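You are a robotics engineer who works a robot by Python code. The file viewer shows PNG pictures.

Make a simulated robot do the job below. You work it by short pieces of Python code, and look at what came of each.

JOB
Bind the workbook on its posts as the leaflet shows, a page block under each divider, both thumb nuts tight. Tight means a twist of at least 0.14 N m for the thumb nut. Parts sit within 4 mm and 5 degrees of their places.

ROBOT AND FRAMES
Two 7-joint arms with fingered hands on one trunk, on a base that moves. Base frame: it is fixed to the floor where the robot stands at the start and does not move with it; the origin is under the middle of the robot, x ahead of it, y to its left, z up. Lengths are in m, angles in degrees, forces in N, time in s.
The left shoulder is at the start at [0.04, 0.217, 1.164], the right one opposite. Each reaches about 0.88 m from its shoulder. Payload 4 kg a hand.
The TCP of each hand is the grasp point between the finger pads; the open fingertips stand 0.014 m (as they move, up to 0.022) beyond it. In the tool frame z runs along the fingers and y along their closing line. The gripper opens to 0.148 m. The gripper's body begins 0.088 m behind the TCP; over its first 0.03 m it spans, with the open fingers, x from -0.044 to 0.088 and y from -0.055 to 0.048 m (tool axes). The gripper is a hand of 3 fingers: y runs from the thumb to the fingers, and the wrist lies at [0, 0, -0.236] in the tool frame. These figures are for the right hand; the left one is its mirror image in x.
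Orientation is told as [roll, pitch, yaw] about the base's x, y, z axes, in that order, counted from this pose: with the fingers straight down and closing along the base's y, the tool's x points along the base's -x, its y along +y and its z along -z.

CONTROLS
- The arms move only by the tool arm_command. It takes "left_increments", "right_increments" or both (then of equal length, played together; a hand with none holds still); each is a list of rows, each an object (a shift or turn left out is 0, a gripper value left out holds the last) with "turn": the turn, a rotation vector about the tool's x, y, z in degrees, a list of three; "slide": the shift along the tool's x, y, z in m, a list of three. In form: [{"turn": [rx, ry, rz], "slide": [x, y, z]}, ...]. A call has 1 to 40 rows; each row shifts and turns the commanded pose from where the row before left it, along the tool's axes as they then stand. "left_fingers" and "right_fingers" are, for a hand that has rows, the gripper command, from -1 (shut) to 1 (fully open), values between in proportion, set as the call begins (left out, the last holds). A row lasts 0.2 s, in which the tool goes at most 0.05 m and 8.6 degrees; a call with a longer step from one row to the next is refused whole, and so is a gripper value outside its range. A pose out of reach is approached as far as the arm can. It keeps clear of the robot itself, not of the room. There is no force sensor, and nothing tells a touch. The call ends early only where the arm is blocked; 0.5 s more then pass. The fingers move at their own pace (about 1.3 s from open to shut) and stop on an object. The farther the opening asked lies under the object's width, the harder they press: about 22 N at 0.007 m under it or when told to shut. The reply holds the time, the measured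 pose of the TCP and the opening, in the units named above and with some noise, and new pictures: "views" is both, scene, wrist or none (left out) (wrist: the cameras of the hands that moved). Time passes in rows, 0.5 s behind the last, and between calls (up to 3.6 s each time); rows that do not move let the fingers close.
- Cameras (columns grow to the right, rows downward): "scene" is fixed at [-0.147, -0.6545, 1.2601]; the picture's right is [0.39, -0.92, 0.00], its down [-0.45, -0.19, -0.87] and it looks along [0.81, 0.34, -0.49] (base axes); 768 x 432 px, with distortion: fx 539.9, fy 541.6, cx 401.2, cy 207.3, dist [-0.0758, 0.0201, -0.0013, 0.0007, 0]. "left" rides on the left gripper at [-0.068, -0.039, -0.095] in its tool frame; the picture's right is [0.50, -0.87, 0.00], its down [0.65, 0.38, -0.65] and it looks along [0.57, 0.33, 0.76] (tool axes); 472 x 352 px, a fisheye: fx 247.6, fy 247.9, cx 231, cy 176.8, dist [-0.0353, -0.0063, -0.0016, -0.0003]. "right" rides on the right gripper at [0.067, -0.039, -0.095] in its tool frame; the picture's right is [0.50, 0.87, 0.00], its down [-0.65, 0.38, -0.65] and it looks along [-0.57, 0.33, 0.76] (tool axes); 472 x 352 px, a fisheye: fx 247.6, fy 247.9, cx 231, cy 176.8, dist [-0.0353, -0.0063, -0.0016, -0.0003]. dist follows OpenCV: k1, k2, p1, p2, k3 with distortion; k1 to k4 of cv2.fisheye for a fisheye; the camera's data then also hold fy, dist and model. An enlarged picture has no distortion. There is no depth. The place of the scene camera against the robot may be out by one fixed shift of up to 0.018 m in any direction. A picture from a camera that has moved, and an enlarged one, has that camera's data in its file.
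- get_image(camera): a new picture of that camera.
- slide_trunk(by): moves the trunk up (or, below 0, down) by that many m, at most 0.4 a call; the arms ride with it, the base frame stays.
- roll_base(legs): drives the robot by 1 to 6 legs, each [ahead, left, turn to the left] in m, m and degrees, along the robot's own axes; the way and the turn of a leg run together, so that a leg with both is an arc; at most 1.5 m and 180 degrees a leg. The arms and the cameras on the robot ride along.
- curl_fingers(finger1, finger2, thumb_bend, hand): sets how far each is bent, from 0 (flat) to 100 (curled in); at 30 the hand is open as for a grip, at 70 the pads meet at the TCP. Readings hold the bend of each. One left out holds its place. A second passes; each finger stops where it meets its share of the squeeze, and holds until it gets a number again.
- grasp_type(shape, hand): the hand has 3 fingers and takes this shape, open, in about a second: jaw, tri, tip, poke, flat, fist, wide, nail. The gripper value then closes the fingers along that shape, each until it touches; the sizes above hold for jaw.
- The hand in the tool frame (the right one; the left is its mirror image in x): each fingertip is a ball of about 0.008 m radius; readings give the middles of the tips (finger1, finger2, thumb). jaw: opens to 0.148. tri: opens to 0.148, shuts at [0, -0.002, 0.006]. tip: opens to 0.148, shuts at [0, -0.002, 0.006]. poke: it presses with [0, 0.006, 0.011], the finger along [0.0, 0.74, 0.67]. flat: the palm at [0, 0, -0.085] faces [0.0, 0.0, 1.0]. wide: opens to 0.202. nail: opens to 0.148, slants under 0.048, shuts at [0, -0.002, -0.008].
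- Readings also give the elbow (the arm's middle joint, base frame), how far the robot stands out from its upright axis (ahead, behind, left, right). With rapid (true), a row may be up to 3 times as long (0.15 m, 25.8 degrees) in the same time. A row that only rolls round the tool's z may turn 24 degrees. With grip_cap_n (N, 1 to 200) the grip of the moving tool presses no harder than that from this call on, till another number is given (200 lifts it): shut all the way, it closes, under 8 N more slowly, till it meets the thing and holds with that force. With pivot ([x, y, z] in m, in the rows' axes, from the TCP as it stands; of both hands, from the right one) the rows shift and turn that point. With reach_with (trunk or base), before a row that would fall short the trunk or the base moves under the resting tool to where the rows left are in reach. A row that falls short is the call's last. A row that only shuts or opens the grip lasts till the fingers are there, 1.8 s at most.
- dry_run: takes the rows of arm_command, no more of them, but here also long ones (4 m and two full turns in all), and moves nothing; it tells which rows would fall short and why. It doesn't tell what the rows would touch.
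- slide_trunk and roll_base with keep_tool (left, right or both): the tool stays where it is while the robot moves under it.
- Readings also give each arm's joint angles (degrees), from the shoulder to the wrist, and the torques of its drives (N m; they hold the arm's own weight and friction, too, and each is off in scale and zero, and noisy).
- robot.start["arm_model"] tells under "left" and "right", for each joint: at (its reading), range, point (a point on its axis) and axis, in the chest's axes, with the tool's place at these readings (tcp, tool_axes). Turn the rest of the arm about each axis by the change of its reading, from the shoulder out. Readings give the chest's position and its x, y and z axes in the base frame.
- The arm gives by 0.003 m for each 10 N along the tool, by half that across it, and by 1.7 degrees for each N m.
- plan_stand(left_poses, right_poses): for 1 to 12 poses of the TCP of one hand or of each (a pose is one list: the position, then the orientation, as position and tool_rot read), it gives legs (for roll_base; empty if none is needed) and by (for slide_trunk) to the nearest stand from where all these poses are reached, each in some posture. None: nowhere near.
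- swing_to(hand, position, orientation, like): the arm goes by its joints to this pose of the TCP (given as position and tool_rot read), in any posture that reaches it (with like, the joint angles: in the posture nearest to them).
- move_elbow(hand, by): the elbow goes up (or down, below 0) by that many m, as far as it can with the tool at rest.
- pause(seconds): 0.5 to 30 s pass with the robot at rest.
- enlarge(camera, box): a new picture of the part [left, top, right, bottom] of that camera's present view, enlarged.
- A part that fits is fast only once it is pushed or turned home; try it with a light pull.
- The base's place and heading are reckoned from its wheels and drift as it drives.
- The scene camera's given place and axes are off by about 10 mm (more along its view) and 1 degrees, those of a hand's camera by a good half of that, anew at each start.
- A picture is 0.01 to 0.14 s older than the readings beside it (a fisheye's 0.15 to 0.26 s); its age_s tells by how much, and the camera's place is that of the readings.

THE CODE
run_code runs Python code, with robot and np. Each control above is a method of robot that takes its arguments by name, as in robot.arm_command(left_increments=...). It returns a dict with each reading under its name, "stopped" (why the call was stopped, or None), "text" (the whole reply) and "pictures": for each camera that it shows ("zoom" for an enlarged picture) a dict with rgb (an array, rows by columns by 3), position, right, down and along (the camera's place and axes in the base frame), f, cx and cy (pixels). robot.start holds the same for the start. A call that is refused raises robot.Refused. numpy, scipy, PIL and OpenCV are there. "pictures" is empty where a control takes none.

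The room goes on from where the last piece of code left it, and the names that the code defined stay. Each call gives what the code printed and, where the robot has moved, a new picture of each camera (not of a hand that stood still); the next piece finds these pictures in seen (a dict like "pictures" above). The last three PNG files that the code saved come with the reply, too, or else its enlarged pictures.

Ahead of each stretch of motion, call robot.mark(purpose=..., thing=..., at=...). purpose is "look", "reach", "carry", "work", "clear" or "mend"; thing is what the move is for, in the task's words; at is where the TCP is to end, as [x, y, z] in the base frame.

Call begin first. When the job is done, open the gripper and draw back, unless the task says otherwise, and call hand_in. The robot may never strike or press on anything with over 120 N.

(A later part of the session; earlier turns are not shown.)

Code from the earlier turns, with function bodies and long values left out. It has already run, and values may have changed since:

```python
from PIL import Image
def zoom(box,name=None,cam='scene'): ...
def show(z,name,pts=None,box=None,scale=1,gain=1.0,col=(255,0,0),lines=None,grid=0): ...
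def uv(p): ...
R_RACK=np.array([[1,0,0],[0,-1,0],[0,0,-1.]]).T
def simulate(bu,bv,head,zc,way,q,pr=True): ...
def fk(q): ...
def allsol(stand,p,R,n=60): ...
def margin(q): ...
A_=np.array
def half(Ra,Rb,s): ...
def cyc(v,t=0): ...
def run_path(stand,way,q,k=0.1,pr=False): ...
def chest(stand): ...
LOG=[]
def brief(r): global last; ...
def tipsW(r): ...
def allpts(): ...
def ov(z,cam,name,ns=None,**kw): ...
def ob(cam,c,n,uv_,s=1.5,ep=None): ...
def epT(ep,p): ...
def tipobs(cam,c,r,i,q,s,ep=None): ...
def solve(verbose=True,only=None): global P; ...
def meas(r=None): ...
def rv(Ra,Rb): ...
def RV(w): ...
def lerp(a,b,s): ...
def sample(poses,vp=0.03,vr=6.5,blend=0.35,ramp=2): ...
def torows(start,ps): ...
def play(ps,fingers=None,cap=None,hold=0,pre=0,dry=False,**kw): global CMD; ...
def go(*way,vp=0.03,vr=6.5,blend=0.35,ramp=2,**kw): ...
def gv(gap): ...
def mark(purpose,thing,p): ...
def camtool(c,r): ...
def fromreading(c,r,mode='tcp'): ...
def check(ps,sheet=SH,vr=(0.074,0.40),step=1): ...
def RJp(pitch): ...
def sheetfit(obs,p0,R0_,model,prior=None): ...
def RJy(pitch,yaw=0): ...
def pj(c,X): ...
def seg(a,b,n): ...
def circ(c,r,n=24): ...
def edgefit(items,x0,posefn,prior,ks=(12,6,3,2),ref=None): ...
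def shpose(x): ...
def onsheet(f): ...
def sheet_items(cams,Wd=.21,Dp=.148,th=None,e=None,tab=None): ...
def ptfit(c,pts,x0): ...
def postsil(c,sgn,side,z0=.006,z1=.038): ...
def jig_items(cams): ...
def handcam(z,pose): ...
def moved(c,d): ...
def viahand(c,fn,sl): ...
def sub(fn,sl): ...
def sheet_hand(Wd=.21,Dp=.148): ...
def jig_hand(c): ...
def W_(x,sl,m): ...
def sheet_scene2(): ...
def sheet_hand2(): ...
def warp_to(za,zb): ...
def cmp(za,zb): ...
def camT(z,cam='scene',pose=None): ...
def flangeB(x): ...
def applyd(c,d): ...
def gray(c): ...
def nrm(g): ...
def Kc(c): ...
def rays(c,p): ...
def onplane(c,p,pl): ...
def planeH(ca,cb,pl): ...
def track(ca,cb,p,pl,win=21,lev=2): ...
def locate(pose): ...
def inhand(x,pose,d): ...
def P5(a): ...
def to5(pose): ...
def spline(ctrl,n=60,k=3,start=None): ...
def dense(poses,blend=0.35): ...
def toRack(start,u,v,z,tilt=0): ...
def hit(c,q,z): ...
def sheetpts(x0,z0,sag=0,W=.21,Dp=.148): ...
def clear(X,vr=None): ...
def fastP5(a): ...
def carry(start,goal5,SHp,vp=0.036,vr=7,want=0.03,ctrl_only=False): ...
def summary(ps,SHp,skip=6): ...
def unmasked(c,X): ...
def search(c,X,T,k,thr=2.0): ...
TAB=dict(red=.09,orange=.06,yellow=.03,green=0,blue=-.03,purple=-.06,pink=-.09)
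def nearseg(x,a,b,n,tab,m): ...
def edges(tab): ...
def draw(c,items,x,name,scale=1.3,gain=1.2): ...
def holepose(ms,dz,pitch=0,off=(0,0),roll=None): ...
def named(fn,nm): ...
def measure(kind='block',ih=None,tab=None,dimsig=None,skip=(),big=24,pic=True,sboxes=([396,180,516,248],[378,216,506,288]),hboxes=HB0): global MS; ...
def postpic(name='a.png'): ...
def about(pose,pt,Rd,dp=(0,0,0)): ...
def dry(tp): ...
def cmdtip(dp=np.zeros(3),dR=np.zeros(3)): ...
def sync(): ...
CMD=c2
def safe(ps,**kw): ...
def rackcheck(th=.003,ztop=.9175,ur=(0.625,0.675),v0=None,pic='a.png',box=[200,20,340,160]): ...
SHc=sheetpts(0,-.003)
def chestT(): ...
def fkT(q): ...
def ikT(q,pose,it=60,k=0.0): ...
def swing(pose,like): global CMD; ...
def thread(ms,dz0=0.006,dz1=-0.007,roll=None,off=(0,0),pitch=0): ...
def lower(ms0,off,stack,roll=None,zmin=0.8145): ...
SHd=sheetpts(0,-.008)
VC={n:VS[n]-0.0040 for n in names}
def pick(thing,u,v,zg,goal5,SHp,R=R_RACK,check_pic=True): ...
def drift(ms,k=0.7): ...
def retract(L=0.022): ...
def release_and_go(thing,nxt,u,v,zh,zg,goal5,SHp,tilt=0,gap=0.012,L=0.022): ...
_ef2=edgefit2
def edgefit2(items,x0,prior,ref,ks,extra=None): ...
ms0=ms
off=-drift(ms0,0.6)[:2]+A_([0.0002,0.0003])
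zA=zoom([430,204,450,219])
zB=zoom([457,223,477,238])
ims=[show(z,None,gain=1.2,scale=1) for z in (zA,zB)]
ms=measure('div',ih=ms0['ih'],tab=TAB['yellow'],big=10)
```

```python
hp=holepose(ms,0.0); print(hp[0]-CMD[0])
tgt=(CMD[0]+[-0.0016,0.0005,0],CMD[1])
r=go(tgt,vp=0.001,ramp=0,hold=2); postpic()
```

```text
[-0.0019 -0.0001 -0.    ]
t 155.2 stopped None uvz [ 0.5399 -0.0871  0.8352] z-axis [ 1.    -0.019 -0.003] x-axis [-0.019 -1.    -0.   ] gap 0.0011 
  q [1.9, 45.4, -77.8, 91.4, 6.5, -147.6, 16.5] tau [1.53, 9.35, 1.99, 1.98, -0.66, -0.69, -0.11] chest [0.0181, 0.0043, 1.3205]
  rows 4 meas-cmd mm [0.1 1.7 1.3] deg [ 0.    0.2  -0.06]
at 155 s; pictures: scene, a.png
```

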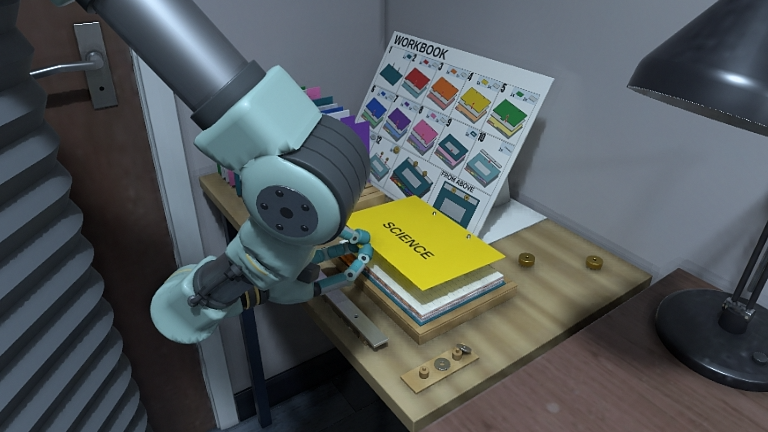

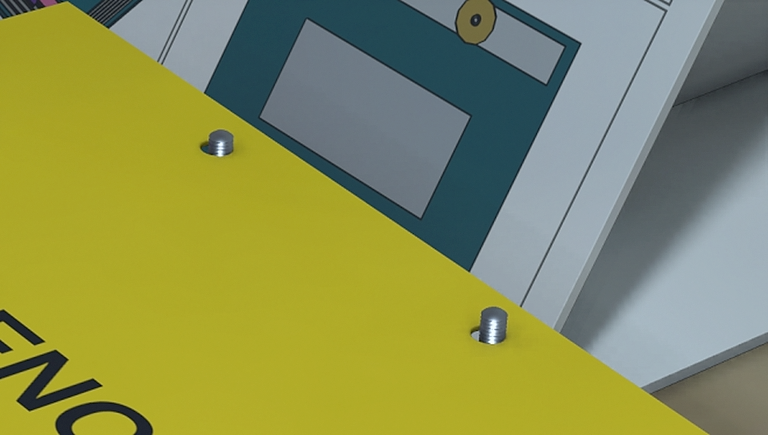

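```python
off=off+A_([-0.0012,0.0003])
r=lower(ms0,off,0.011)
postpic('c.png')
G_BLK=[0.5525,-0.1148+0.001,0.85,0,0]
release_and_go('yellow divider','page block',0.5985,VC['W6']-0.001,0.942,0.915,G_BLK,SHc,gap=0.011,L=0.028)
v=rackcheck()
```

```text
lower to [ 0.5414 -0.089   0.8209] pitch 5.75
t 156.8 stopped None uvz [ 0.5409 -0.089   0.8217] z-axis [ 0.995 -0.018 -0.096] x-axis [-0.017 -1.     0.005] gap 0.0011 
  q [3.6, 47.0, -80.4, 94.0, 8.1, -143.0, 14.2] tau [1.59, 10.13, 1.32, 2.29, -0.53, -0.56, -0.09] chest [0.0181, 0.0043, 1.3205]
  rows 5 meas-cmd mm [-0.5  0.   0.8] deg [-0.2  -0.25  0.03]
n 18 sheet min [0. 0. 0. 0. 0.] hand min [0.025 0.188 0.138 0.002 0.188] wr-sh 0.340
t 158.8 stopped None uvz [ 0.5138 -0.0879  0.8235] z-axis [ 0.995 -0.018 -0.096] x-axis [-0.017 -1.     0.005] gap 0.0113 
  q [0.0, 45.1, -77.8, 95.7, 7.4, -147.0, 14.5] tau [1.1, 9.35, 1.6, 2.91, -0.61, -0.69, -0.1] chest [0.0178, 0.0044, 1.3206]
  rows 4 meas-cmd mm [0.4 1.1 0.6] deg [-0.2  -0.25  0.03]
t 163.4 stopped None uvz [0.5979 0.2051 0.9417] z-axis [-0.004 -0.005 -1.   ] x-axis [ 1.    -0.003 -0.003] gap 0.0105 
  q [54.7, 42.1, -56.5, 84.6, 102.9, -116.7, -148.5] tau [15.4, 5.16, 5.56, 1.86, -0.16, 0.26, -0.13] chest [0.02, 0.0034, 1.3215]
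  rows 22 meas-cmd mm [-0.6 -1.2 -0.3] deg [-0.3  0.2 -0.2]
[[0.0109, 0.0068, 0.0054], [-0.0109, 0.007, 0.0059], [0.0006, -0.014, 0.0058]]
sheet mid v 0.2123, from TCP 0.0060
at 163 s; pictures: scene, right, c.png, b.png, a.png
```

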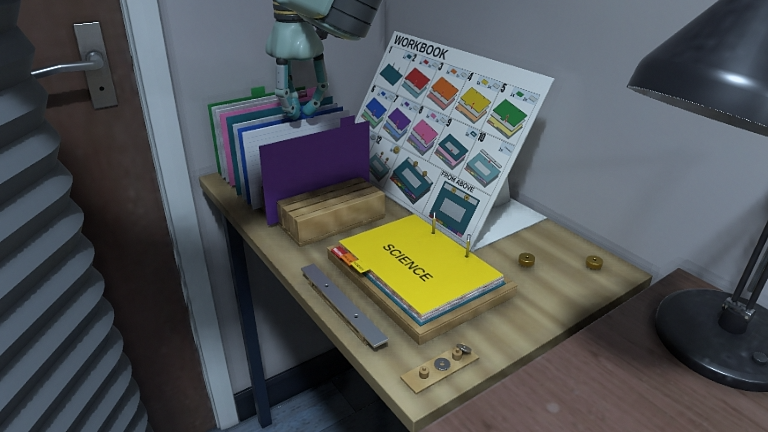

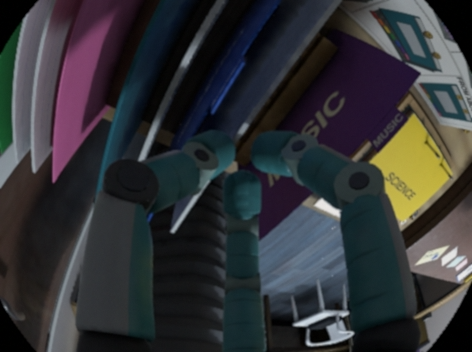

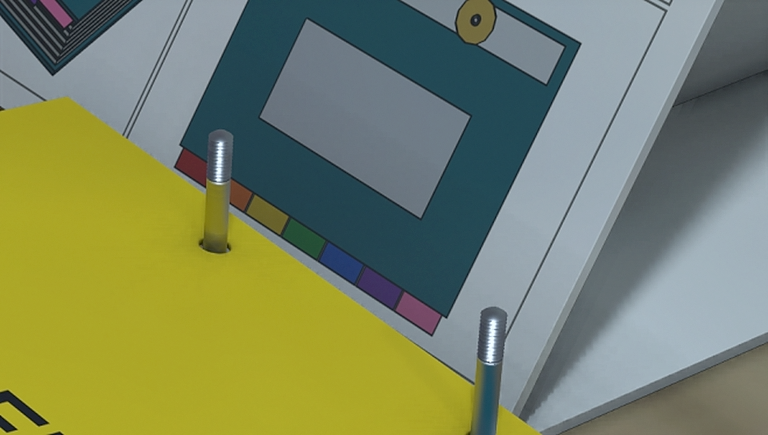

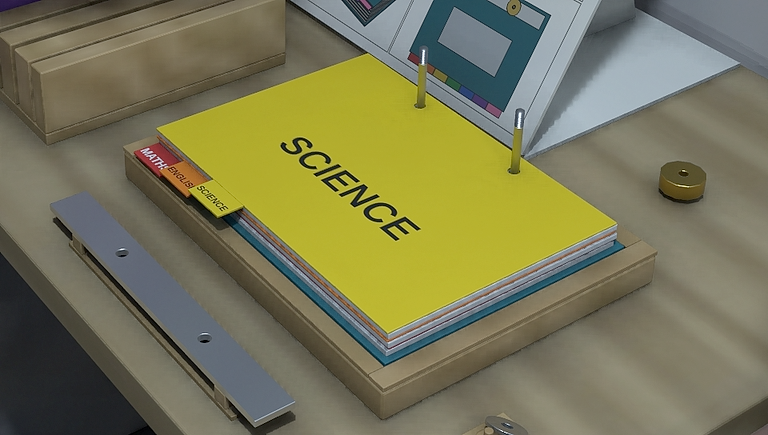

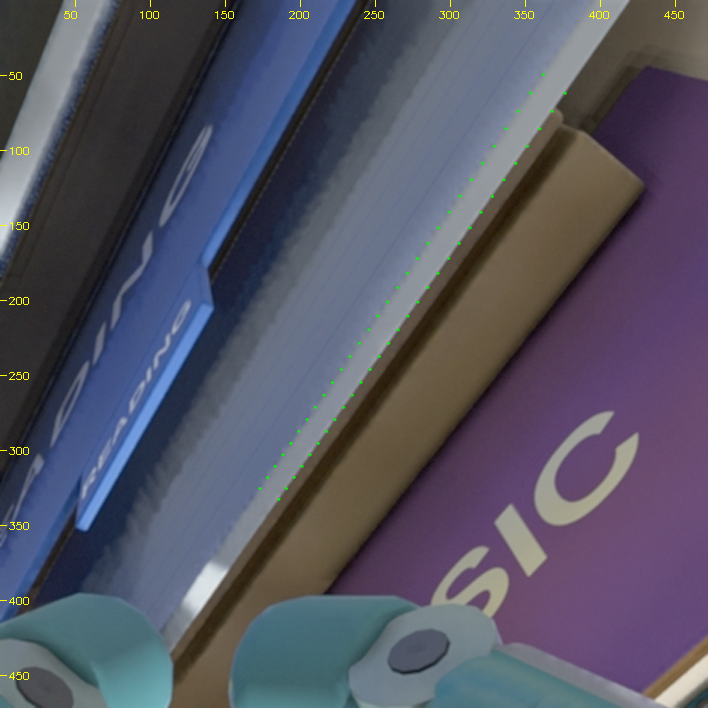

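```python
cps=pick('page block',0.5985,v-0.006,0.915,G_BLK,SHc)
```

```text
n 26 sheet min [0.031 0.061 0.018 0.072 0.233] hand min [-0.021  0.164  0.127  0.014  0.167] wr-sh 0.295
t 164.8 stopped None uvz [0.5991 0.207  0.9141] z-axis [-0.004 -0.003 -1.   ] x-axis [ 1.    -0.003 -0.003] gap 0.0105 
  q [52.0, 40.7, -55.8, 82.0, 98.5, -113.1, -152.1] tau [15.36, 5.3, 6.28, 2.23, -0.12, 0.25, -0.05] chest [0.0202, 0.0038, 1.3215]
  rows 5 meas-cmd mm [ 0.6  0.7 -0.9] deg [-0.2  0.2 -0.2]
t 166.0 stopped None uvz [0.5992 0.2049 0.9147] z-axis [-0.004 -0.003 -1.   ] x-axis [ 1.    -0.003 -0.003] gap 0.0016 
  q [52.0, 40.7, -55.8, 82.0, 98.4, -113.0, -152.1] tau [15.5, 6.82, 6.04, 2.98, 0.02, 0.16, -0.03] chest [0.0205, 0.0039, 1.3215]
  rows 2 meas-cmd mm [ 0.7 -1.4 -0.3] deg [-0.2  0.2 -0.2]
[[0.0051, 0.0055, 0.0044], [-0.005, 0.0051, 0.0056], [-0.0003, -0.0086, 0.0057]]
at 166 s; pictures: scene, right, c.png
```

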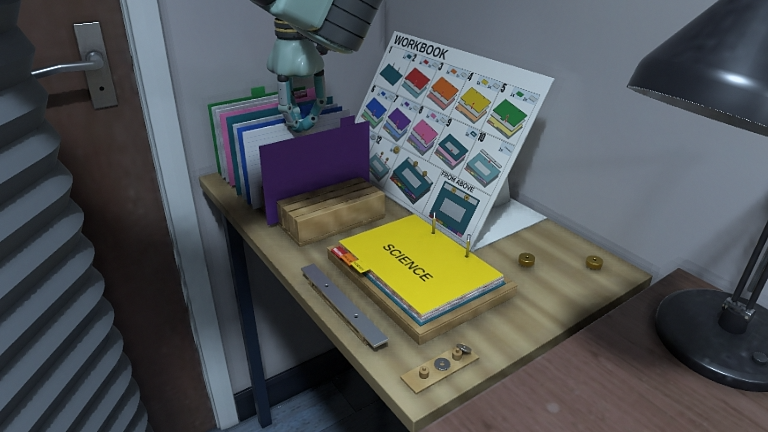

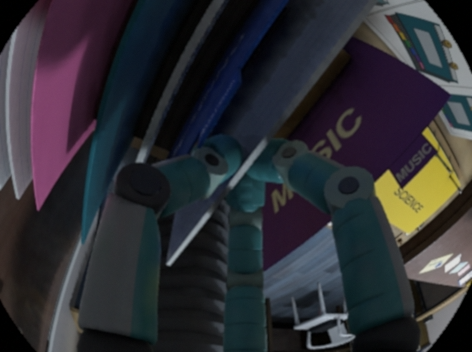

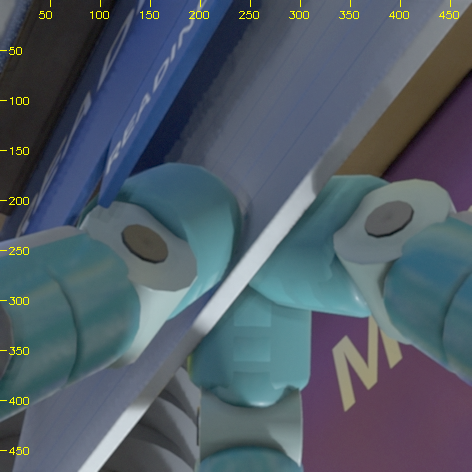

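```python
mark('carry','page block',G_BLK[:3]); r=safe(cps,hold=3)
ms=measure('block'); print(drift(ms))
```

```text
t 172.0 stopped None uvz [ 0.5513 -0.1156  0.8494] z-axis [1.    0.002 0.002] x-axis [ 0.002 -1.     0.   ] gap 0.0007 
  q [3.6, 50.9, -83.3, 94.9, 12.6, -152.3, 24.4] tau [1.71, 11.95, 1.09, 2.57, -0.53, -0.47, -0.12] chest [0.0176, 0.0023, 1.3189]
  rows 29 meas-cmd mm [-1.2 -1.8 -0.6] deg [ 0.  -0.1  0.1]
sheet [ 0.6876 -0.1098  0.8474] rpy [-2.31  1.54 -1.95] sd [0.14 0.15 0.11] dims [  2.93  12.31 104.73 148.32   3.16]
hole-post mm A [ 0.61 -0.6  12.82] B [-2.29 -0.5  16.23] | cam [ 1.2  4.5 -3.9] [-0.03 -0.4  -0.11] leaf (97, 0.03)
far6:0.96 left4:1.05 hA7:0.33 right6:0.80 near20:0.33 hB4:0.75 Hfar14:1.00 Hleft4:0.32 Hnear12:0.57 Hfar27:0.46 Hright8:0.12
[ 0.0003  0.001  -0.0008]
at 172 s; pictures: scene, right, a.png
```

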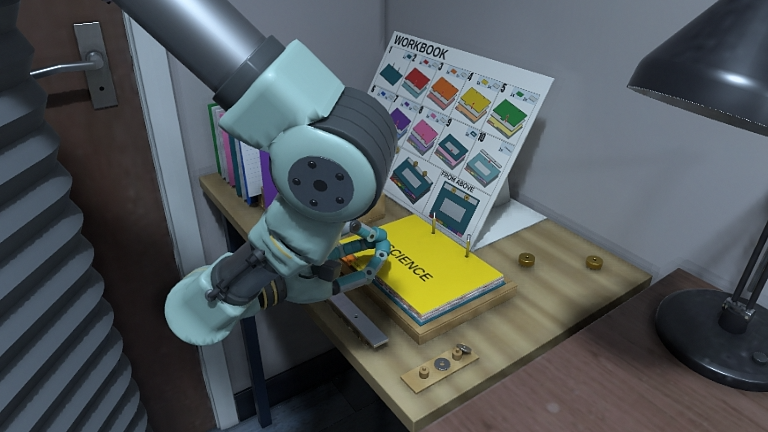

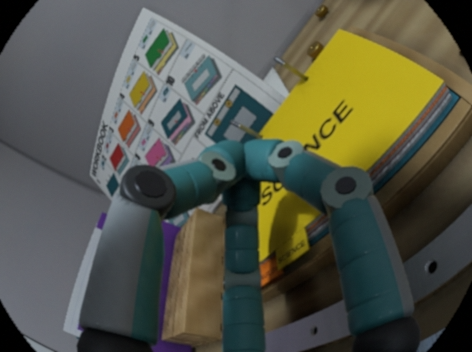

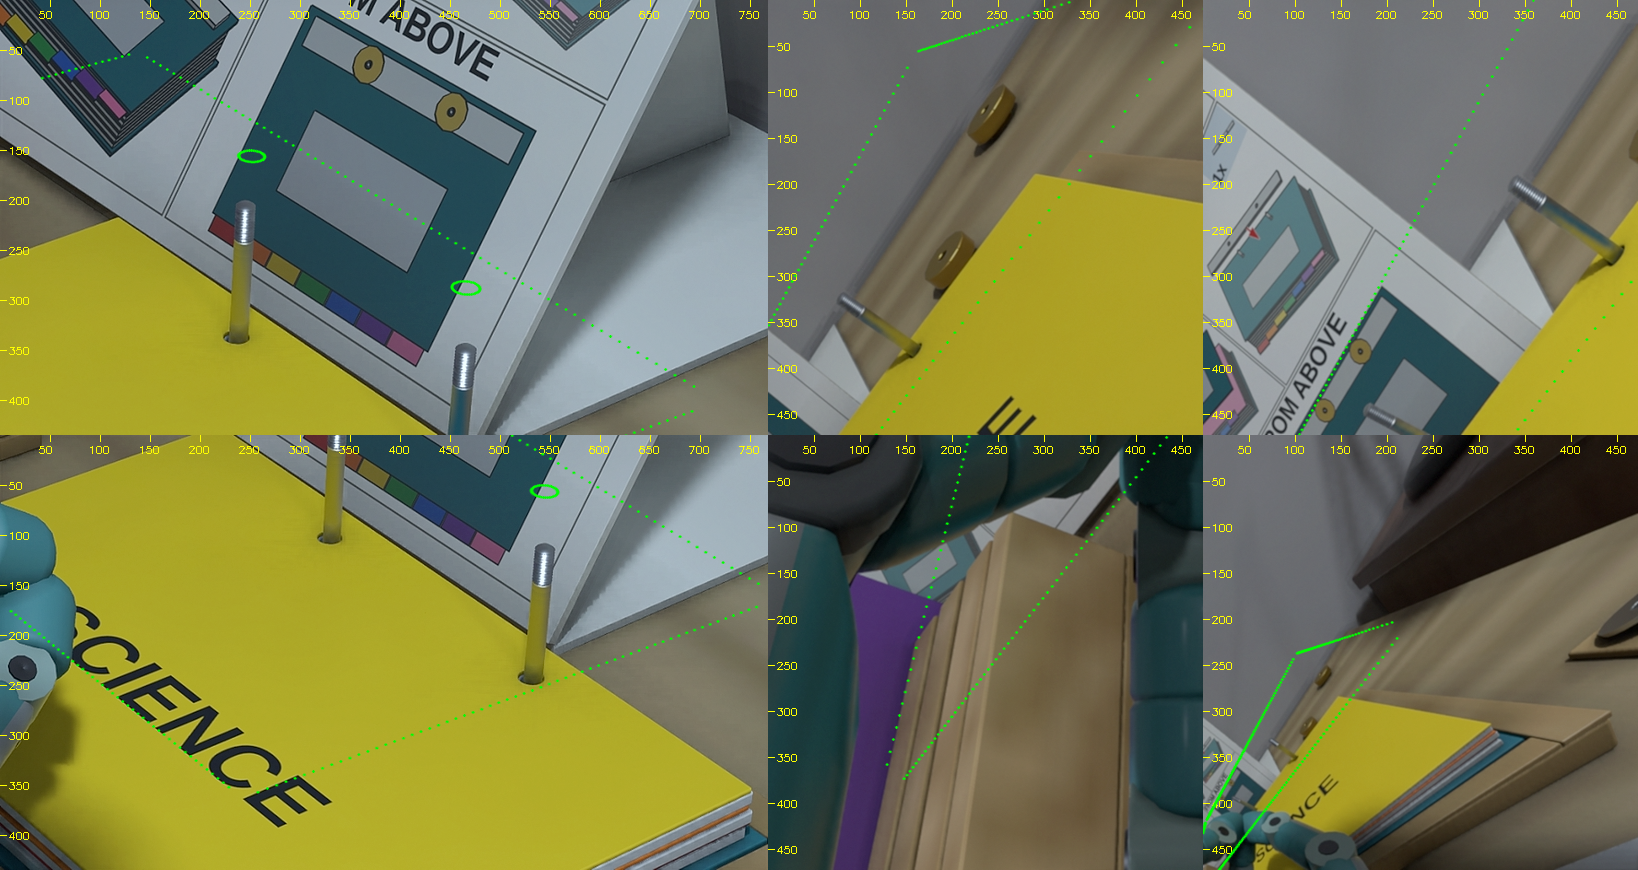

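```python
z=zoom([190,80,350,230]); show(z,'a.png',gain=1.4,scale=1.5)
z=zoom([30,190,200,350],cam='right'); show(z,'b.png',gain=1.4,scale=1.5)
r=robot.get_image(camera='left'); show(r['pictures']['left'],'c.png',gain=1.5,scale=2)
for l in LOG[-12:]: print(l['t'],l['right_finger_gap'],l.get('right_fingertips'),l.get('right_finger bends'))
print(LOG[-1].keys())
```

```text
144.2 0.0132 [[0.0136, 0.0077, 0.006], [-0.0131, 0.0062, 0.0064], [0.0, -0.0154, 0.0061]] None
145.5 0.0132 [[0.0136, 0.0077, 0.006], [-0.0131, 0.0062, 0.0064], [0.0, -0.0154, 0.0061]] None
146.7 0.0006 [[0.0056, 0.004, 0.0046], [-0.0048, 0.0035, 0.0049], [-0.0003, -0.0077, 0.0044]] None
152.6 0.0012 [[0.0056, 0.004, 0.0046], [-0.0048, 0.0035, 0.0049], [-0.0003, -0.0077, 0.0044]] None
154.4 0.0012 [[0.0049, 0.0032, 0.0045], [-0.0048, 0.0035, 0.0049], [-0.0003, -0.0077, 0.0044]] None
155.2 0.0011 [[0.0049, 0.0032, 0.0045], [-0.0048, 0.0035, 0.0049], [-0.0003, -0.0077, 0.0044]] None
156.8 0.0011 [[0.0047, 0.004, 0.0058], [-0.0048, 0.0035, 0.0049], [-0.0003, -0.0077, 0.0044]] None
158.8 0.0113 [[0.0105, 0.0054, 0.005], [-0.0104, 0.0059, 0.0057], [0.0001, -0.0129, 0.0053]] None
163.4 0.0105 [[0.0109, 0.0068, 0.0054], [-0.0109, 0.007, 0.0059], [0.0006, -0.014, 0.0058]] None
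164.8 0.0105 [[0.0109, 0.0068, 0.0054], [-0.0109, 0.007, 0.0059], [0.0006, -0.014, 0.0058]] None
166.0 0.0016 [[0.0051, 0.0055, 0.0044], [-0.005, 0.0051, 0.0056], [-0.0003, -0.0086, 0.0057]] None
172.0 0.0007 [[0.0048, 0.0033, 0.0036], [-0.0058, 0.0025, 0.0049], [-0.0003, -0.0046, 0.0038]] None
dict_keys(['stopped', 't', 'left_position', 'left_tool_rot', 'left_finger_gap', 'left_shape', 'left_bend', 'left_fingertips', 'left_joint angles', 'left_joint torques', 'left_elbow', 'right_position', 'right_tool_rot', 'right_finger_gap', 'right_shape', 'right_bend', 'right_fingertips', 'right_joint angles', 'right_joint torques', 'right_elbow', "right joints allow a turn about the tool's z of", 'trunk travel left (down, up)', 'robot x, y, heading', 'stands out', 'chest position', 'chest axes'])
at 172 s; pictures: a.png, b.png, c.png
```

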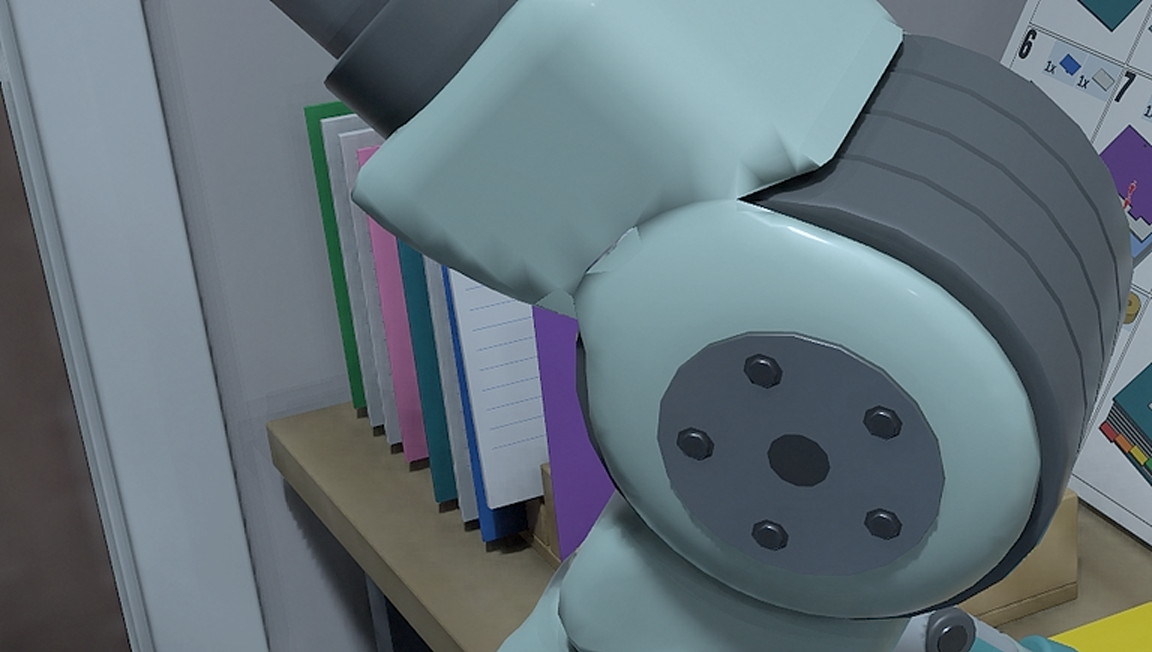

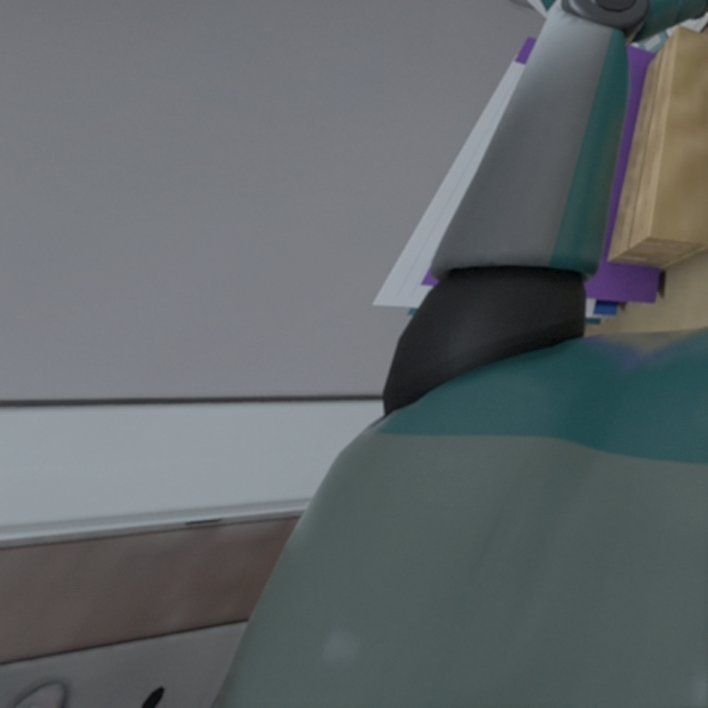

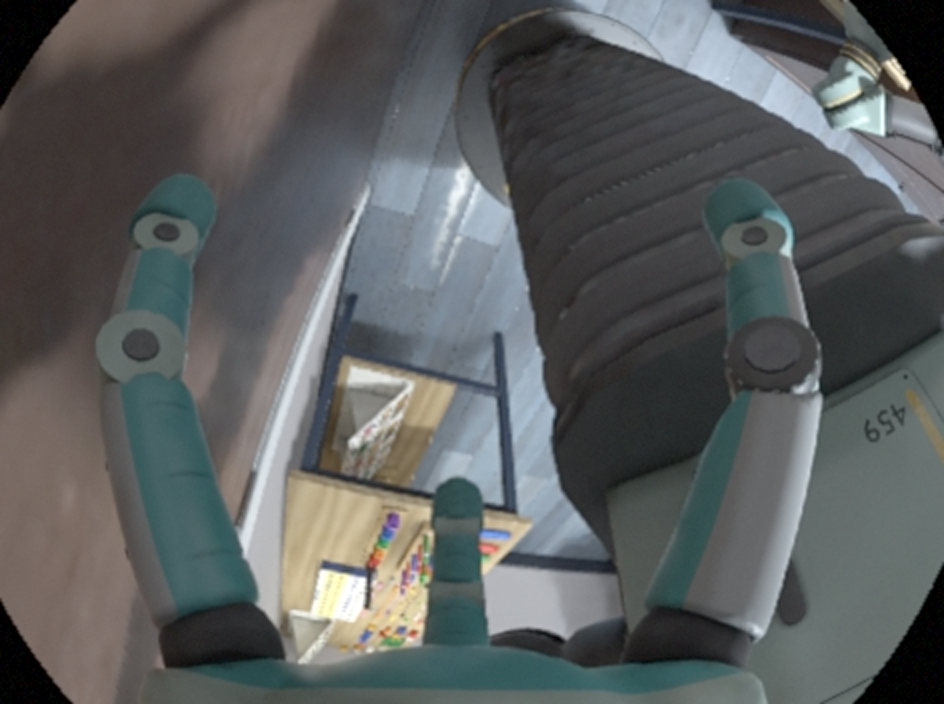

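```python
zs=zoom([190,80,350,230]); cs_=camT(zs)
zh=zoom([30,190,200,350],cam='right'); ch=handcam(zh,CMD); ch=applyd(ch,ms['x'][11:])
def onv(c,q,v): 
    d=rays(c,A_([q],float))[0]; return c['o']+d*(v-c['o'][1])/d[1]
for vv in (0.20,0.2113,0.222):
    print(vv,'scene bottom corner',onv(cs_,A_([492,508])/1.5,vv),'edge up',onv(cs_,A_([450,270])/1.5,vv),'bottom edge',onv(cs_,A_([541,495])/1.5,vv))
    print('   hand top corner',onv(ch,A_([373,304])/1.5,vv),onv(ch,A_([515,62])/1.5,vv),onv(ch,A_([415,307])/1.5,vv))
print('blue bottom',onv(cs_,A_([483,541])/1.5,0.2338),'purple top corner',onv(ch,A_([421,283])/1.5,0.1438))
z=zoom([235,150,295,230]); show(z,'a.png',gain=1.4,scale=1.5)
z=zoom([50,290,140,352],cam='right'); show(z,'b.png',gain=1.4,scale=1.5)
z=zoom([120,290,200,352],cam='right'); show(z,'c.png',gain=1.4,scale=1.5)
```

```text
0.2 scene bottom corner [0.4897 0.2    0.7999] edge up [0.4862 0.2    0.9047] bottom edge [0.5108 0.2    0.7996]
   hand top corner [0.4906 0.2    0.9377] [0.6783 0.2    0.9349] [0.4903 0.2    0.9143]
0.2113 scene bottom corner [0.4935 0.2113 0.7937] edge up [0.4899 0.2113 0.9   ] bottom edge [0.5149 0.2113 0.7935]
   hand top corner [0.4914 0.2113 0.9391] [0.6848 0.2113 0.9362] [0.4911 0.2113 0.915 ]
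0.222 scene bottom corner [0.4971 0.222  0.7879] edge up [0.4935 0.222  0.8955] bottom edge [0.5188 0.222  0.7877]
   hand top corner [0.4922 0.222  0.9405] [0.6909 0.222  0.9374] [0.4919 0.222  0.9156]
blue bottom [0.4953 0.2338 0.7674] purple top corner [0.4962 0.1438 0.9139]
at 172 s; pictures: a.png, b.png, c.png
```

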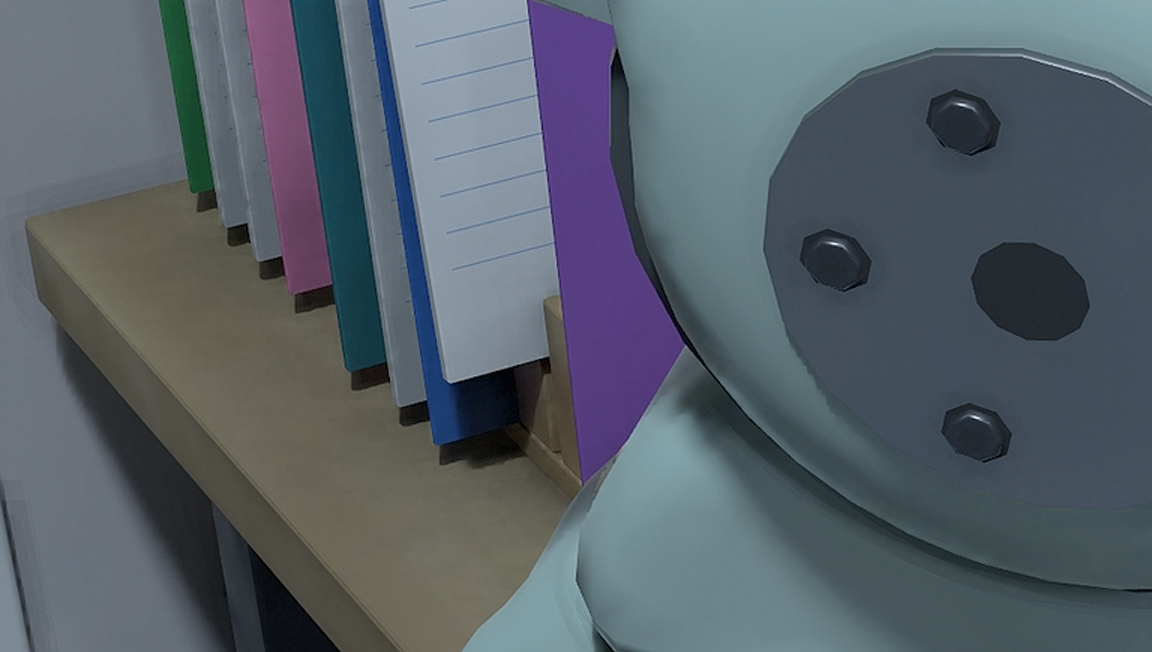

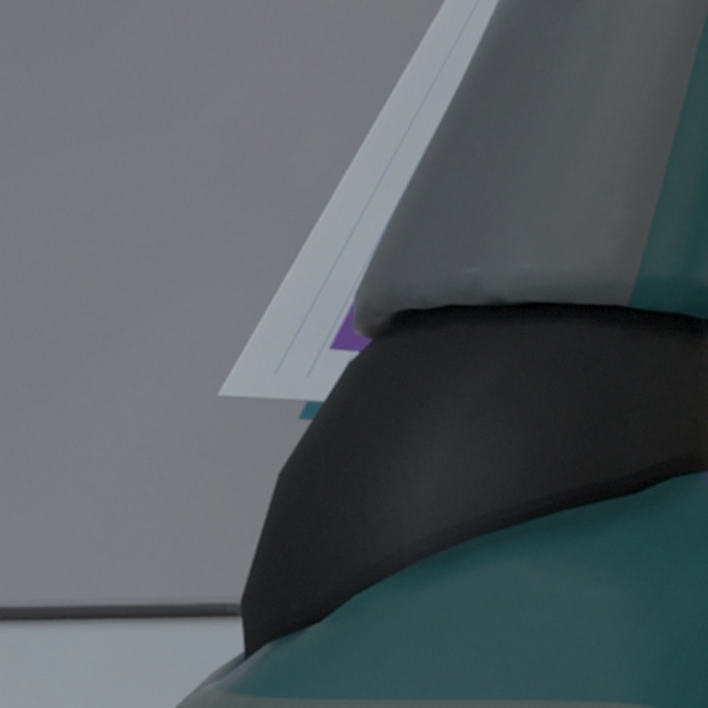

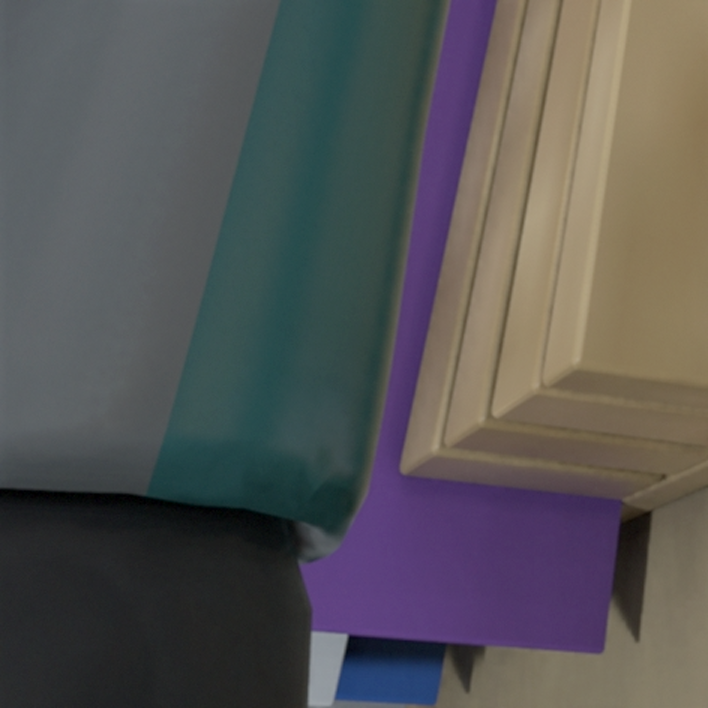

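```python
for l in LOG:
    p=uv(l['right_position']); print(l['t'],np.round(p,4),l['right_finger_gap'],l.get('right_fingertips'),l.get('right_bend'))
print([np.round(p,4) for p,R in cps[:9]])
```

```text
0.0103 [[0.0044, 0.0043, 0.0028], [-0.0045, 0.0045, 0.0033], [-0.0003, -0.0095, 0.0035]] [72.0, 72.0, 67.0]
30.9 [ 0.5453 -0.1055  0.8617] 0.0103 [[0.0044, 0.0043, 0.0028], [-0.0045, 0.0045, 0.0033], [-0.0003, -0.0095, 0.0035]] [72.0, 72.0, 67.0]
32.6 [ 0.5506 -0.1147  0.8456] 0.0103 [[0.0044, 0.0043, 0.0028], [-0.0045, 0.0045, 0.0033], [-0.0003, -0.0095, 0.0035]] [72.0, 72.0, 67.0]
34.3 [ 0.5527 -0.1132  0.8345] 0.0103 [[0.0044, 0.0043, 0.0028], [-0.0045, 0.0045, 0.0033], [-0.0003, -0.0095, 0.0035]] [72.0, 72.0, 67.0]
35.9 [ 0.554  -0.1132  0.8124] 0.0103 [[0.0044, 0.0043, 0.0028], [-0.0045, 0.0045, 0.0033], [-0.0003, -0.0095, 0.0035]] [72.0, 72.0, 67.0]
37.7 [ 0.5317 -0.114   0.8145] 0.0143 [[0.0104, 0.0066, 0.0042], [-0.0106, 0.0076, 0.004], [-0.0003, -0.0138, 0.0043]] [69.0, 69.0, 66.0]
42.6 [0.5118 0.2944 0.9533] 0.0121 [[0.012, 0.0066, 0.0063], [-0.0119, 0.0073, 0.0055], [0.0, -0.0143, 0.0061]] [67.0, 67.0, 67.0]
44.0 [0.511  0.2963 0.9269] 0.0121 [[0.012, 0.0066, 0.0063], [-0.0119, 0.0073, 0.0055], [0.0, -0.0143, 0.0061]] [67.0, 67.0, 67.0]
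45.8 [0.5107 0.2975 0.927 ] 0.0004 [[0.0052, 0.004, 0.0049], [-0.0051, 0.0039, 0.0047], [0.0, -0.0077, 0.0047]] [71.0, 71.0, 69.0]
47.0 [0.5135 0.2957 0.9421] 0.0004 [[0.0052, 0.004, 0.0049], [-0.0051, 0.0039, 0.0047], [0.0, -0.0077, 0.0047]] [71.0, 71.0, 69.0]
48.0 [0.5136 0.2957 0.9422] 0.0004 [[0.0052, 0.004, 0.0049], [-0.0051, 0.0039, 0.0047], [0.0, -0.0077, 0.0047]] [71.0, 71.0, 69.0]
54.4 [ 0.5398 -0.0281  0.8688] 0.0001 [[0.0052, 0.004, 0.0049], [-0.0051, 0.0032, 0.004], [0.0, -0.0077, 0.0047]] [71.0, 71.0, 69.0]
57.4 [ 0.5408 -0.0281  0.8441] 0.0001 [[0.0052, 0.004, 0.0049], [-0.0051, 0.0032, 0.004], [0.0, -0.0077, 0.0047]] [71.0, 71.0, 69.0]
57.9 [ 0.5406 -0.0281  0.8441] 0.0001 [[0.0052, 0.004, 0.0049], [-0.0051, 0.0032, 0.004], [0.0, -0.0077, 0.0047]] [71.0, 71.0, 69.0]
59.4 [ 0.5409 -0.0271  0.8389] 0.0001 [[0.0052, 0.004, 0.0049], [-0.0051, 0.0032, 0.004], [0.0, -0.0077, 0.0047]] [71.0, 71.0, 69.0]
59.9 [ 0.5409 -0.027   0.8389] 0.0001 [[0.0052, 0.004, 0.0049], [-0.0051, 0.0032, 0.004], [0.0, -0.0077, 0.0047]] [71.0, 71.0, 69.0]
61.9 [ 0.5431 -0.0282  0.8384] 0.0001 [[0.0052, 0.004, 0.0049], [-0.0051, 0.0032, 0.004], [0.0, -0.0077, 0.0047]] [71.0, 71.0, 69.0]
64.0 [ 0.5381 -0.0254  0.8315] 0.0001 [[0.0052, 0.004, 0.0049], [-0.0051, 0.0032, 0.004], [0.0, -0.0077, 0.0047]] [71.0, 71.0, 69.0]
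65.6 [ 0.5423 -0.0261  0.8151] 0.0001 [[0.0052, 0.004, 0.0049], [-0.0051, 0.0032, 0.004], [0.0, -0.0077, 0.0047]] [71.0, 71.0, 69.0]
67.8 [ 0.5186 -0.0261  0.8172] 0.0148 [[0.014, 0.0075, 0.0058], [-0.0132, 0.0082, 0.0059], [-0.0006, -0.0155, 0.0063]] [66.0, 66.0, 66.0]
72.7 [0.6018 0.0887 0.9449] 0.013 [[0.0125, 0.0067, 0.0061], [-0.0117, 0.0072, 0.0065], [0.0001, -0.0134, 0.0054]] [67.0, 67.0, 66.0]
74.0 [0.6007 0.0894 1.0447] 0.013 [[0.0125, 0.0067, 0.0061], [-0.0117, 0.0072, 0.0065], [0.0001, -0.0134, 0.0054]] [67.0, 67.0, 66.0]
80.2 [0.5999 0.0899 1.0401] 0.013 [[0.0125, 0.0067, 0.0061], [-0.0117, 0.0072, 0.0065], [0.0001, -0.0134, 0.0054]] [67.0, 67.0, 66.0]
81.7 [0.6002 0.0925 0.9404] 0.013 [[0.0125, 0.0067, 0.0061], [-0.0117, 0.0072, 0.0065], [0.0001, -0.0134, 0.0054]] [67.0, 67.0, 66.0]
83.2 [0.5986 0.0906 0.9143] 0.013 [[0.0125, 0.0067, 0.0061], [-0.0117, 0.0072, 0.0065], [0.0001, -0.0134, 0.0054]] [67.0, 67.0, 66.0]
84.2 [0.6001 0.092  0.9145] 0.005 [[0.0082, 0.0032, 0.005], [-0.0046, 0.0036, 0.0053], [0.0005, -0.011, 0.006]] [70.0, 71.0, 68.0]
91.4 [ 0.5508 -0.1147  0.8556] 0.0048 [[0.0061, 0.0038, 0.0035], [-0.0035, 0.0042, 0.0041], [0.0003, -0.0093, 0.0053]] [71.0, 71.0, 68.0]
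94.2 [ 0.5546 -0.1129  0.8362] 0.0048 [[0.0061, 0.0038, 0.0035], [-0.0035, 0.0042, 0.0041], [0.0003, -0.0093, 0.0053]] [71.0, 72.0, 68.0]
96.2 [ 0.5543 -0.1135  0.8351] 0.0048 [[0.0061, 0.0038, 0.0035], [-0.0035, 0.0042, 0.0041], [0.0003, -0.0093, 0.0053]] [71.0, 71.0, 68.0]
97.8 [ 0.555  -0.1143  0.8134] 0.0048 [[0.0061, 0.0038, 0.0035], [-0.0035, 0.0042, 0.0041], [0.0003, -0.0093, 0.0053]] [71.0, 71.0, 68.0]
99.6 [ 0.5432 -0.1141  0.8153] 0.0123 [[0.0092, 0.0047, 0.0038], [-0.0079, 0.0055, 0.0042], [-0.0008, -0.0115, 0.005]] [70.0, 70.0, 67.0]
104.5 [0.6016 0.0704 0.9399] 0.0124 [[0.012, 0.007, 0.0066], [-0.0133, 0.0075, 0.0061], [-0.0003, -0.0145, 0.0064]] [67.0, 66.0, 67.0]
106.1 [0.5989 0.0676 0.9108] 0.0124 [[0.012, 0.007, 0.0066], [-0.0133, 0.0075, 0.0061], [-0.0003, -0.0145, 0.0064]] [67.0, 66.0, 67.0]
107.6 [0.5989 0.0682 0.9081] 0.0014 [[0.0045, 0.0024, 0.0047], [-0.0043, 0.0027, 0.0048], [0.0002, -0.0086, 0.005]] [71.0, 71.0, 69.0]
113.5 [ 0.5588 -0.1147  0.8453] 0.0018 [[0.0045, 0.0024, 0.0047], [-0.0043, 0.0027, 0.0048], [0.0002, -0.0086, 0.005]] [71.0, 71.0, 69.0]
115.2 [ 0.5566 -0.1132  0.8341] 0.0018 [[0.0045, 0.0024, 0.0047], [-0.0043, 0.0027, 0.0048], [0.0002, -0.0086, 0.005]] [71.0, 71.0, 69.0]
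116.7 [ 0.5571 -0.1132  0.8174] 0.0018 [[0.0045, 0.0024, 0.0047], [-0.0043, 0.0027, 0.0048], [0.0002, -0.0086, 0.005]] [71.0, 71.0, 69.0]
118.7 [ 0.5323 -0.1138  0.82  ] 0.0104 [[0.0088, 0.0064, 0.0053], [-0.0102, 0.0062, 0.0049], [-0.0002, -0.012, 0.0051]] [69.0, 69.0, 67.0]
123.2 [0.5981 0.1601 0.9409] 0.011 [[0.0125, 0.0073, 0.0054], [-0.0107, 0.007, 0.0057], [-0.0002, -0.0129, 0.0061]] [67.0, 67.0, 67.0]
124.6 [0.6    0.1594 0.916 ] 0.011 [[0.0125, 0.0073, 0.0054], [-0.0107, 0.007, 0.0057], [-0.0002, -0.0129, 0.0061]] [67.0, 67.0, 67.0]
126.5 [0.6007 0.1585 0.9142] 0.003 [[0.0065, 0.0044, 0.0039], [-0.0048, 0.0034, 0.0055], [0.0001, -0.0092, 0.0052]] [71.0, 71.0, 69.0]
132.7 [ 0.5551 -0.1141  0.8498] 0.0029 [[0.0044, 0.004, 0.0044], [-0.0038, 0.0043, 0.0046], [0.0001, -0.0092, 0.0052]] [71.0, 71.0, 69.0]
134.7 [ 0.5519 -0.1159  0.8324] 0.0029 [[0.0044, 0.004, 0.0044], [-0.0038, 0.0043, 0.0046], [0.0001, -0.0092, 0.0052]] [71.0, 71.0, 69.0]
136.2 [ 0.5535 -0.1156  0.8176] 0.0029 [[0.0044, 0.004, 0.0044], [-0.0038, 0.0043, 0.0046], [0.0001, -0.0092, 0.0052]] [71.0, 71.0, 69.0]
138.9 [ 0.5297 -0.1144  0.8205] 0.0132 [[0.0136, 0.0077, 0.006], [-0.0119, 0.0087, 0.0066], [0.0, -0.0154, 0.0061]] [66.0, 67.0, 66.0]
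144.2 [0.5778 0.1824 0.9524] 0.0132 [[0.0136, 0.0077, 0.006], [-0.0131, 0.0062, 0.0064], [0.0, -0.0154, 0.0061]] [66.0, 66.0, 66.0]
145.5 [0.5743 0.1849 0.9258] 0.0132 [[0.0136, 0.0077, 0.006], [-0.0131, 0.0062, 0.0064], [0.0, -0.0154, 0.0061]] [66.0, 66.0, 66.0]
146.7 [0.5745 0.185  0.9258] 0.0006 [[0.0056, 0.004, 0.0046], [-0.0048, 0.0035, 0.0049], [-0.0003, -0.0077, 0.0044]] [71.0, 71.0, 69.0]
152.6 [ 0.5408 -0.089   0.8506] 0.0012 [[0.0056, 0.004, 0.0046], [-0.0048, 0.0035, 0.0049], [-0.0003, -0.0077, 0.0044]] [71.0, 71.0, 69.0]
154.4 [ 0.5418 -0.0881  0.8343] 0.0012 [[0.0049, 0.0032, 0.0045], [-0.0048, 0.0035, 0.0049], [-0.0003, -0.0077, 0.0044]] [71.0, 71.0, 69.0]
155.2 [ 0.5399 -0.0871  0.8352] 0.0011 [[0.0049, 0.0032, 0.0045], [-0.0048, 0.0035, 0.0049], [-0.0003, -0.0077, 0.0044]] [71.0, 71.0, 69.0]
156.8 [ 0.5409 -0.089   0.8217] 0.0011 [[0.0047, 0.004, 0.0058], [-0.0048, 0.0035, 0.0049], [-0.0003, -0.0077, 0.0044]] [71.0, 71.0, 69.0]
158.8 [ 0.5138 -0.0879  0.8235] 0.0113 [[0.0105, 0.0054, 0.005], [-0.0104, 0.0059, 0.0057], [0.0001, -0.0129, 0.0053]] [68.0, 68.0, 67.0]
163.4 [0.5979 0.2051 0.9417] 0.0105 [[0.0109, 0.0068, 0.0054], [-0.0109, 0.007, 0.0059], [0.0006, -0.014, 0.0058]] [67.0, 67.0, 67.0]
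164.8 [0.5991 0.207  0.9141] 0.0105 [[0.0109, 0.0068, 0.0054], [-0.0109, 0.007, 0.0059], [0.0006, -0.014, 0.0058]] [67.0, 67.0, 67.0]
166.0 [0.5992 0.2049 0.9147] 0.0016 [[0.0051, 0.0055, 0.0044], [-0.005, 0.0051, 0.0056], [-0.0003, -0.0086, 0.0057]] [71.0, 71.0, 70.0]
172.0 [ 0.5513 -0.1156  0.8494] 0.0007 [[0.0048, 0.0033, 0.0036], [-0.0058, 0.0025, 0.0049], [-0.0003, -0.0046, 0.0038]] [71.0, 71.0, 72.0]
[array([0.5985, 0.2063, 0.9267]), array([0.5985, 0.2063, 0.9501]), array([0.5985, 0.2063, 0.9851]), array([0.5985, 0.2063, 1.0202]), array([0.5985, 0.2063, 1.0553]), array([0.5985, 0.2039, 1.09  ]), array([0.5986, 0.1789, 1.113 ]), array([0.5987, 0.151 , 1.1275]), array([0.5988, 0.1235, 1.1374])]
at 172 s; pictures: none, as the robot has not moved
```

```python
ps=toRack(CMD,0.595,0.2105,0.969)
g=(A_([0.595,0.2105,0.9345]),R_RACK); cps=carry(g,[0.558,-0.114,0.85,0,0],SHd)
rr=robot.dry_run(right_increments=torows(CMD,ps+[g]+cps[1::2])); print(rr['text'][:300]); summary(ps,None)
assert 'every row is in reach' in rr['text']
mark('mend','page block',g[0]); r=play(ps,fingers=gv(0.018),hold=2); print(r['right_fingertips'])
v=rackcheck(ztop=0.9435)
z=zoom([190,80,390,230]); show(z,'b.png',gain=1.4,scale=1.5)
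```

```text
every row is in reach
right fingertips at the last pose, as now bent (base frame): [[0.418, -0.395, 0.859], [0.424, -0.387, 0.859], [0.421, -0.391, 0.867]]
n 20 sheet min [0. 0. 0. 0. 0.] hand min [0.021 0.19  0.13  0.024 0.163] wr-sh 0.347
t 176.7 stopped None uvz [0.5957 0.2103 0.9686] z-axis [-0.005 -0.002 -1.   ] x-axis [ 1.    -0.    -0.005] gap 0.0184 
  q [58.3, 42.9, -58.2, 86.4, 107.5, -119.7, -145.0] tau [15.85, 4.77, 6.2, 2.37, -0.06, 0.31, -0.07] chest [0.0194, 0.0045, 1.3216]
  rows 22 meas-cmd mm [ 0.7 -0.2 -0.4] deg [-0.1  0.3  0. ]
[[0.0151, 0.0074, 0.0059], [-0.0152, 0.0093, 0.006], [0.0001, -0.0169, 0.0058]]
sheet mid v 0.2208, from TCP 0.0103
at 177 s; pictures: scene, right, a.png, b.png
```

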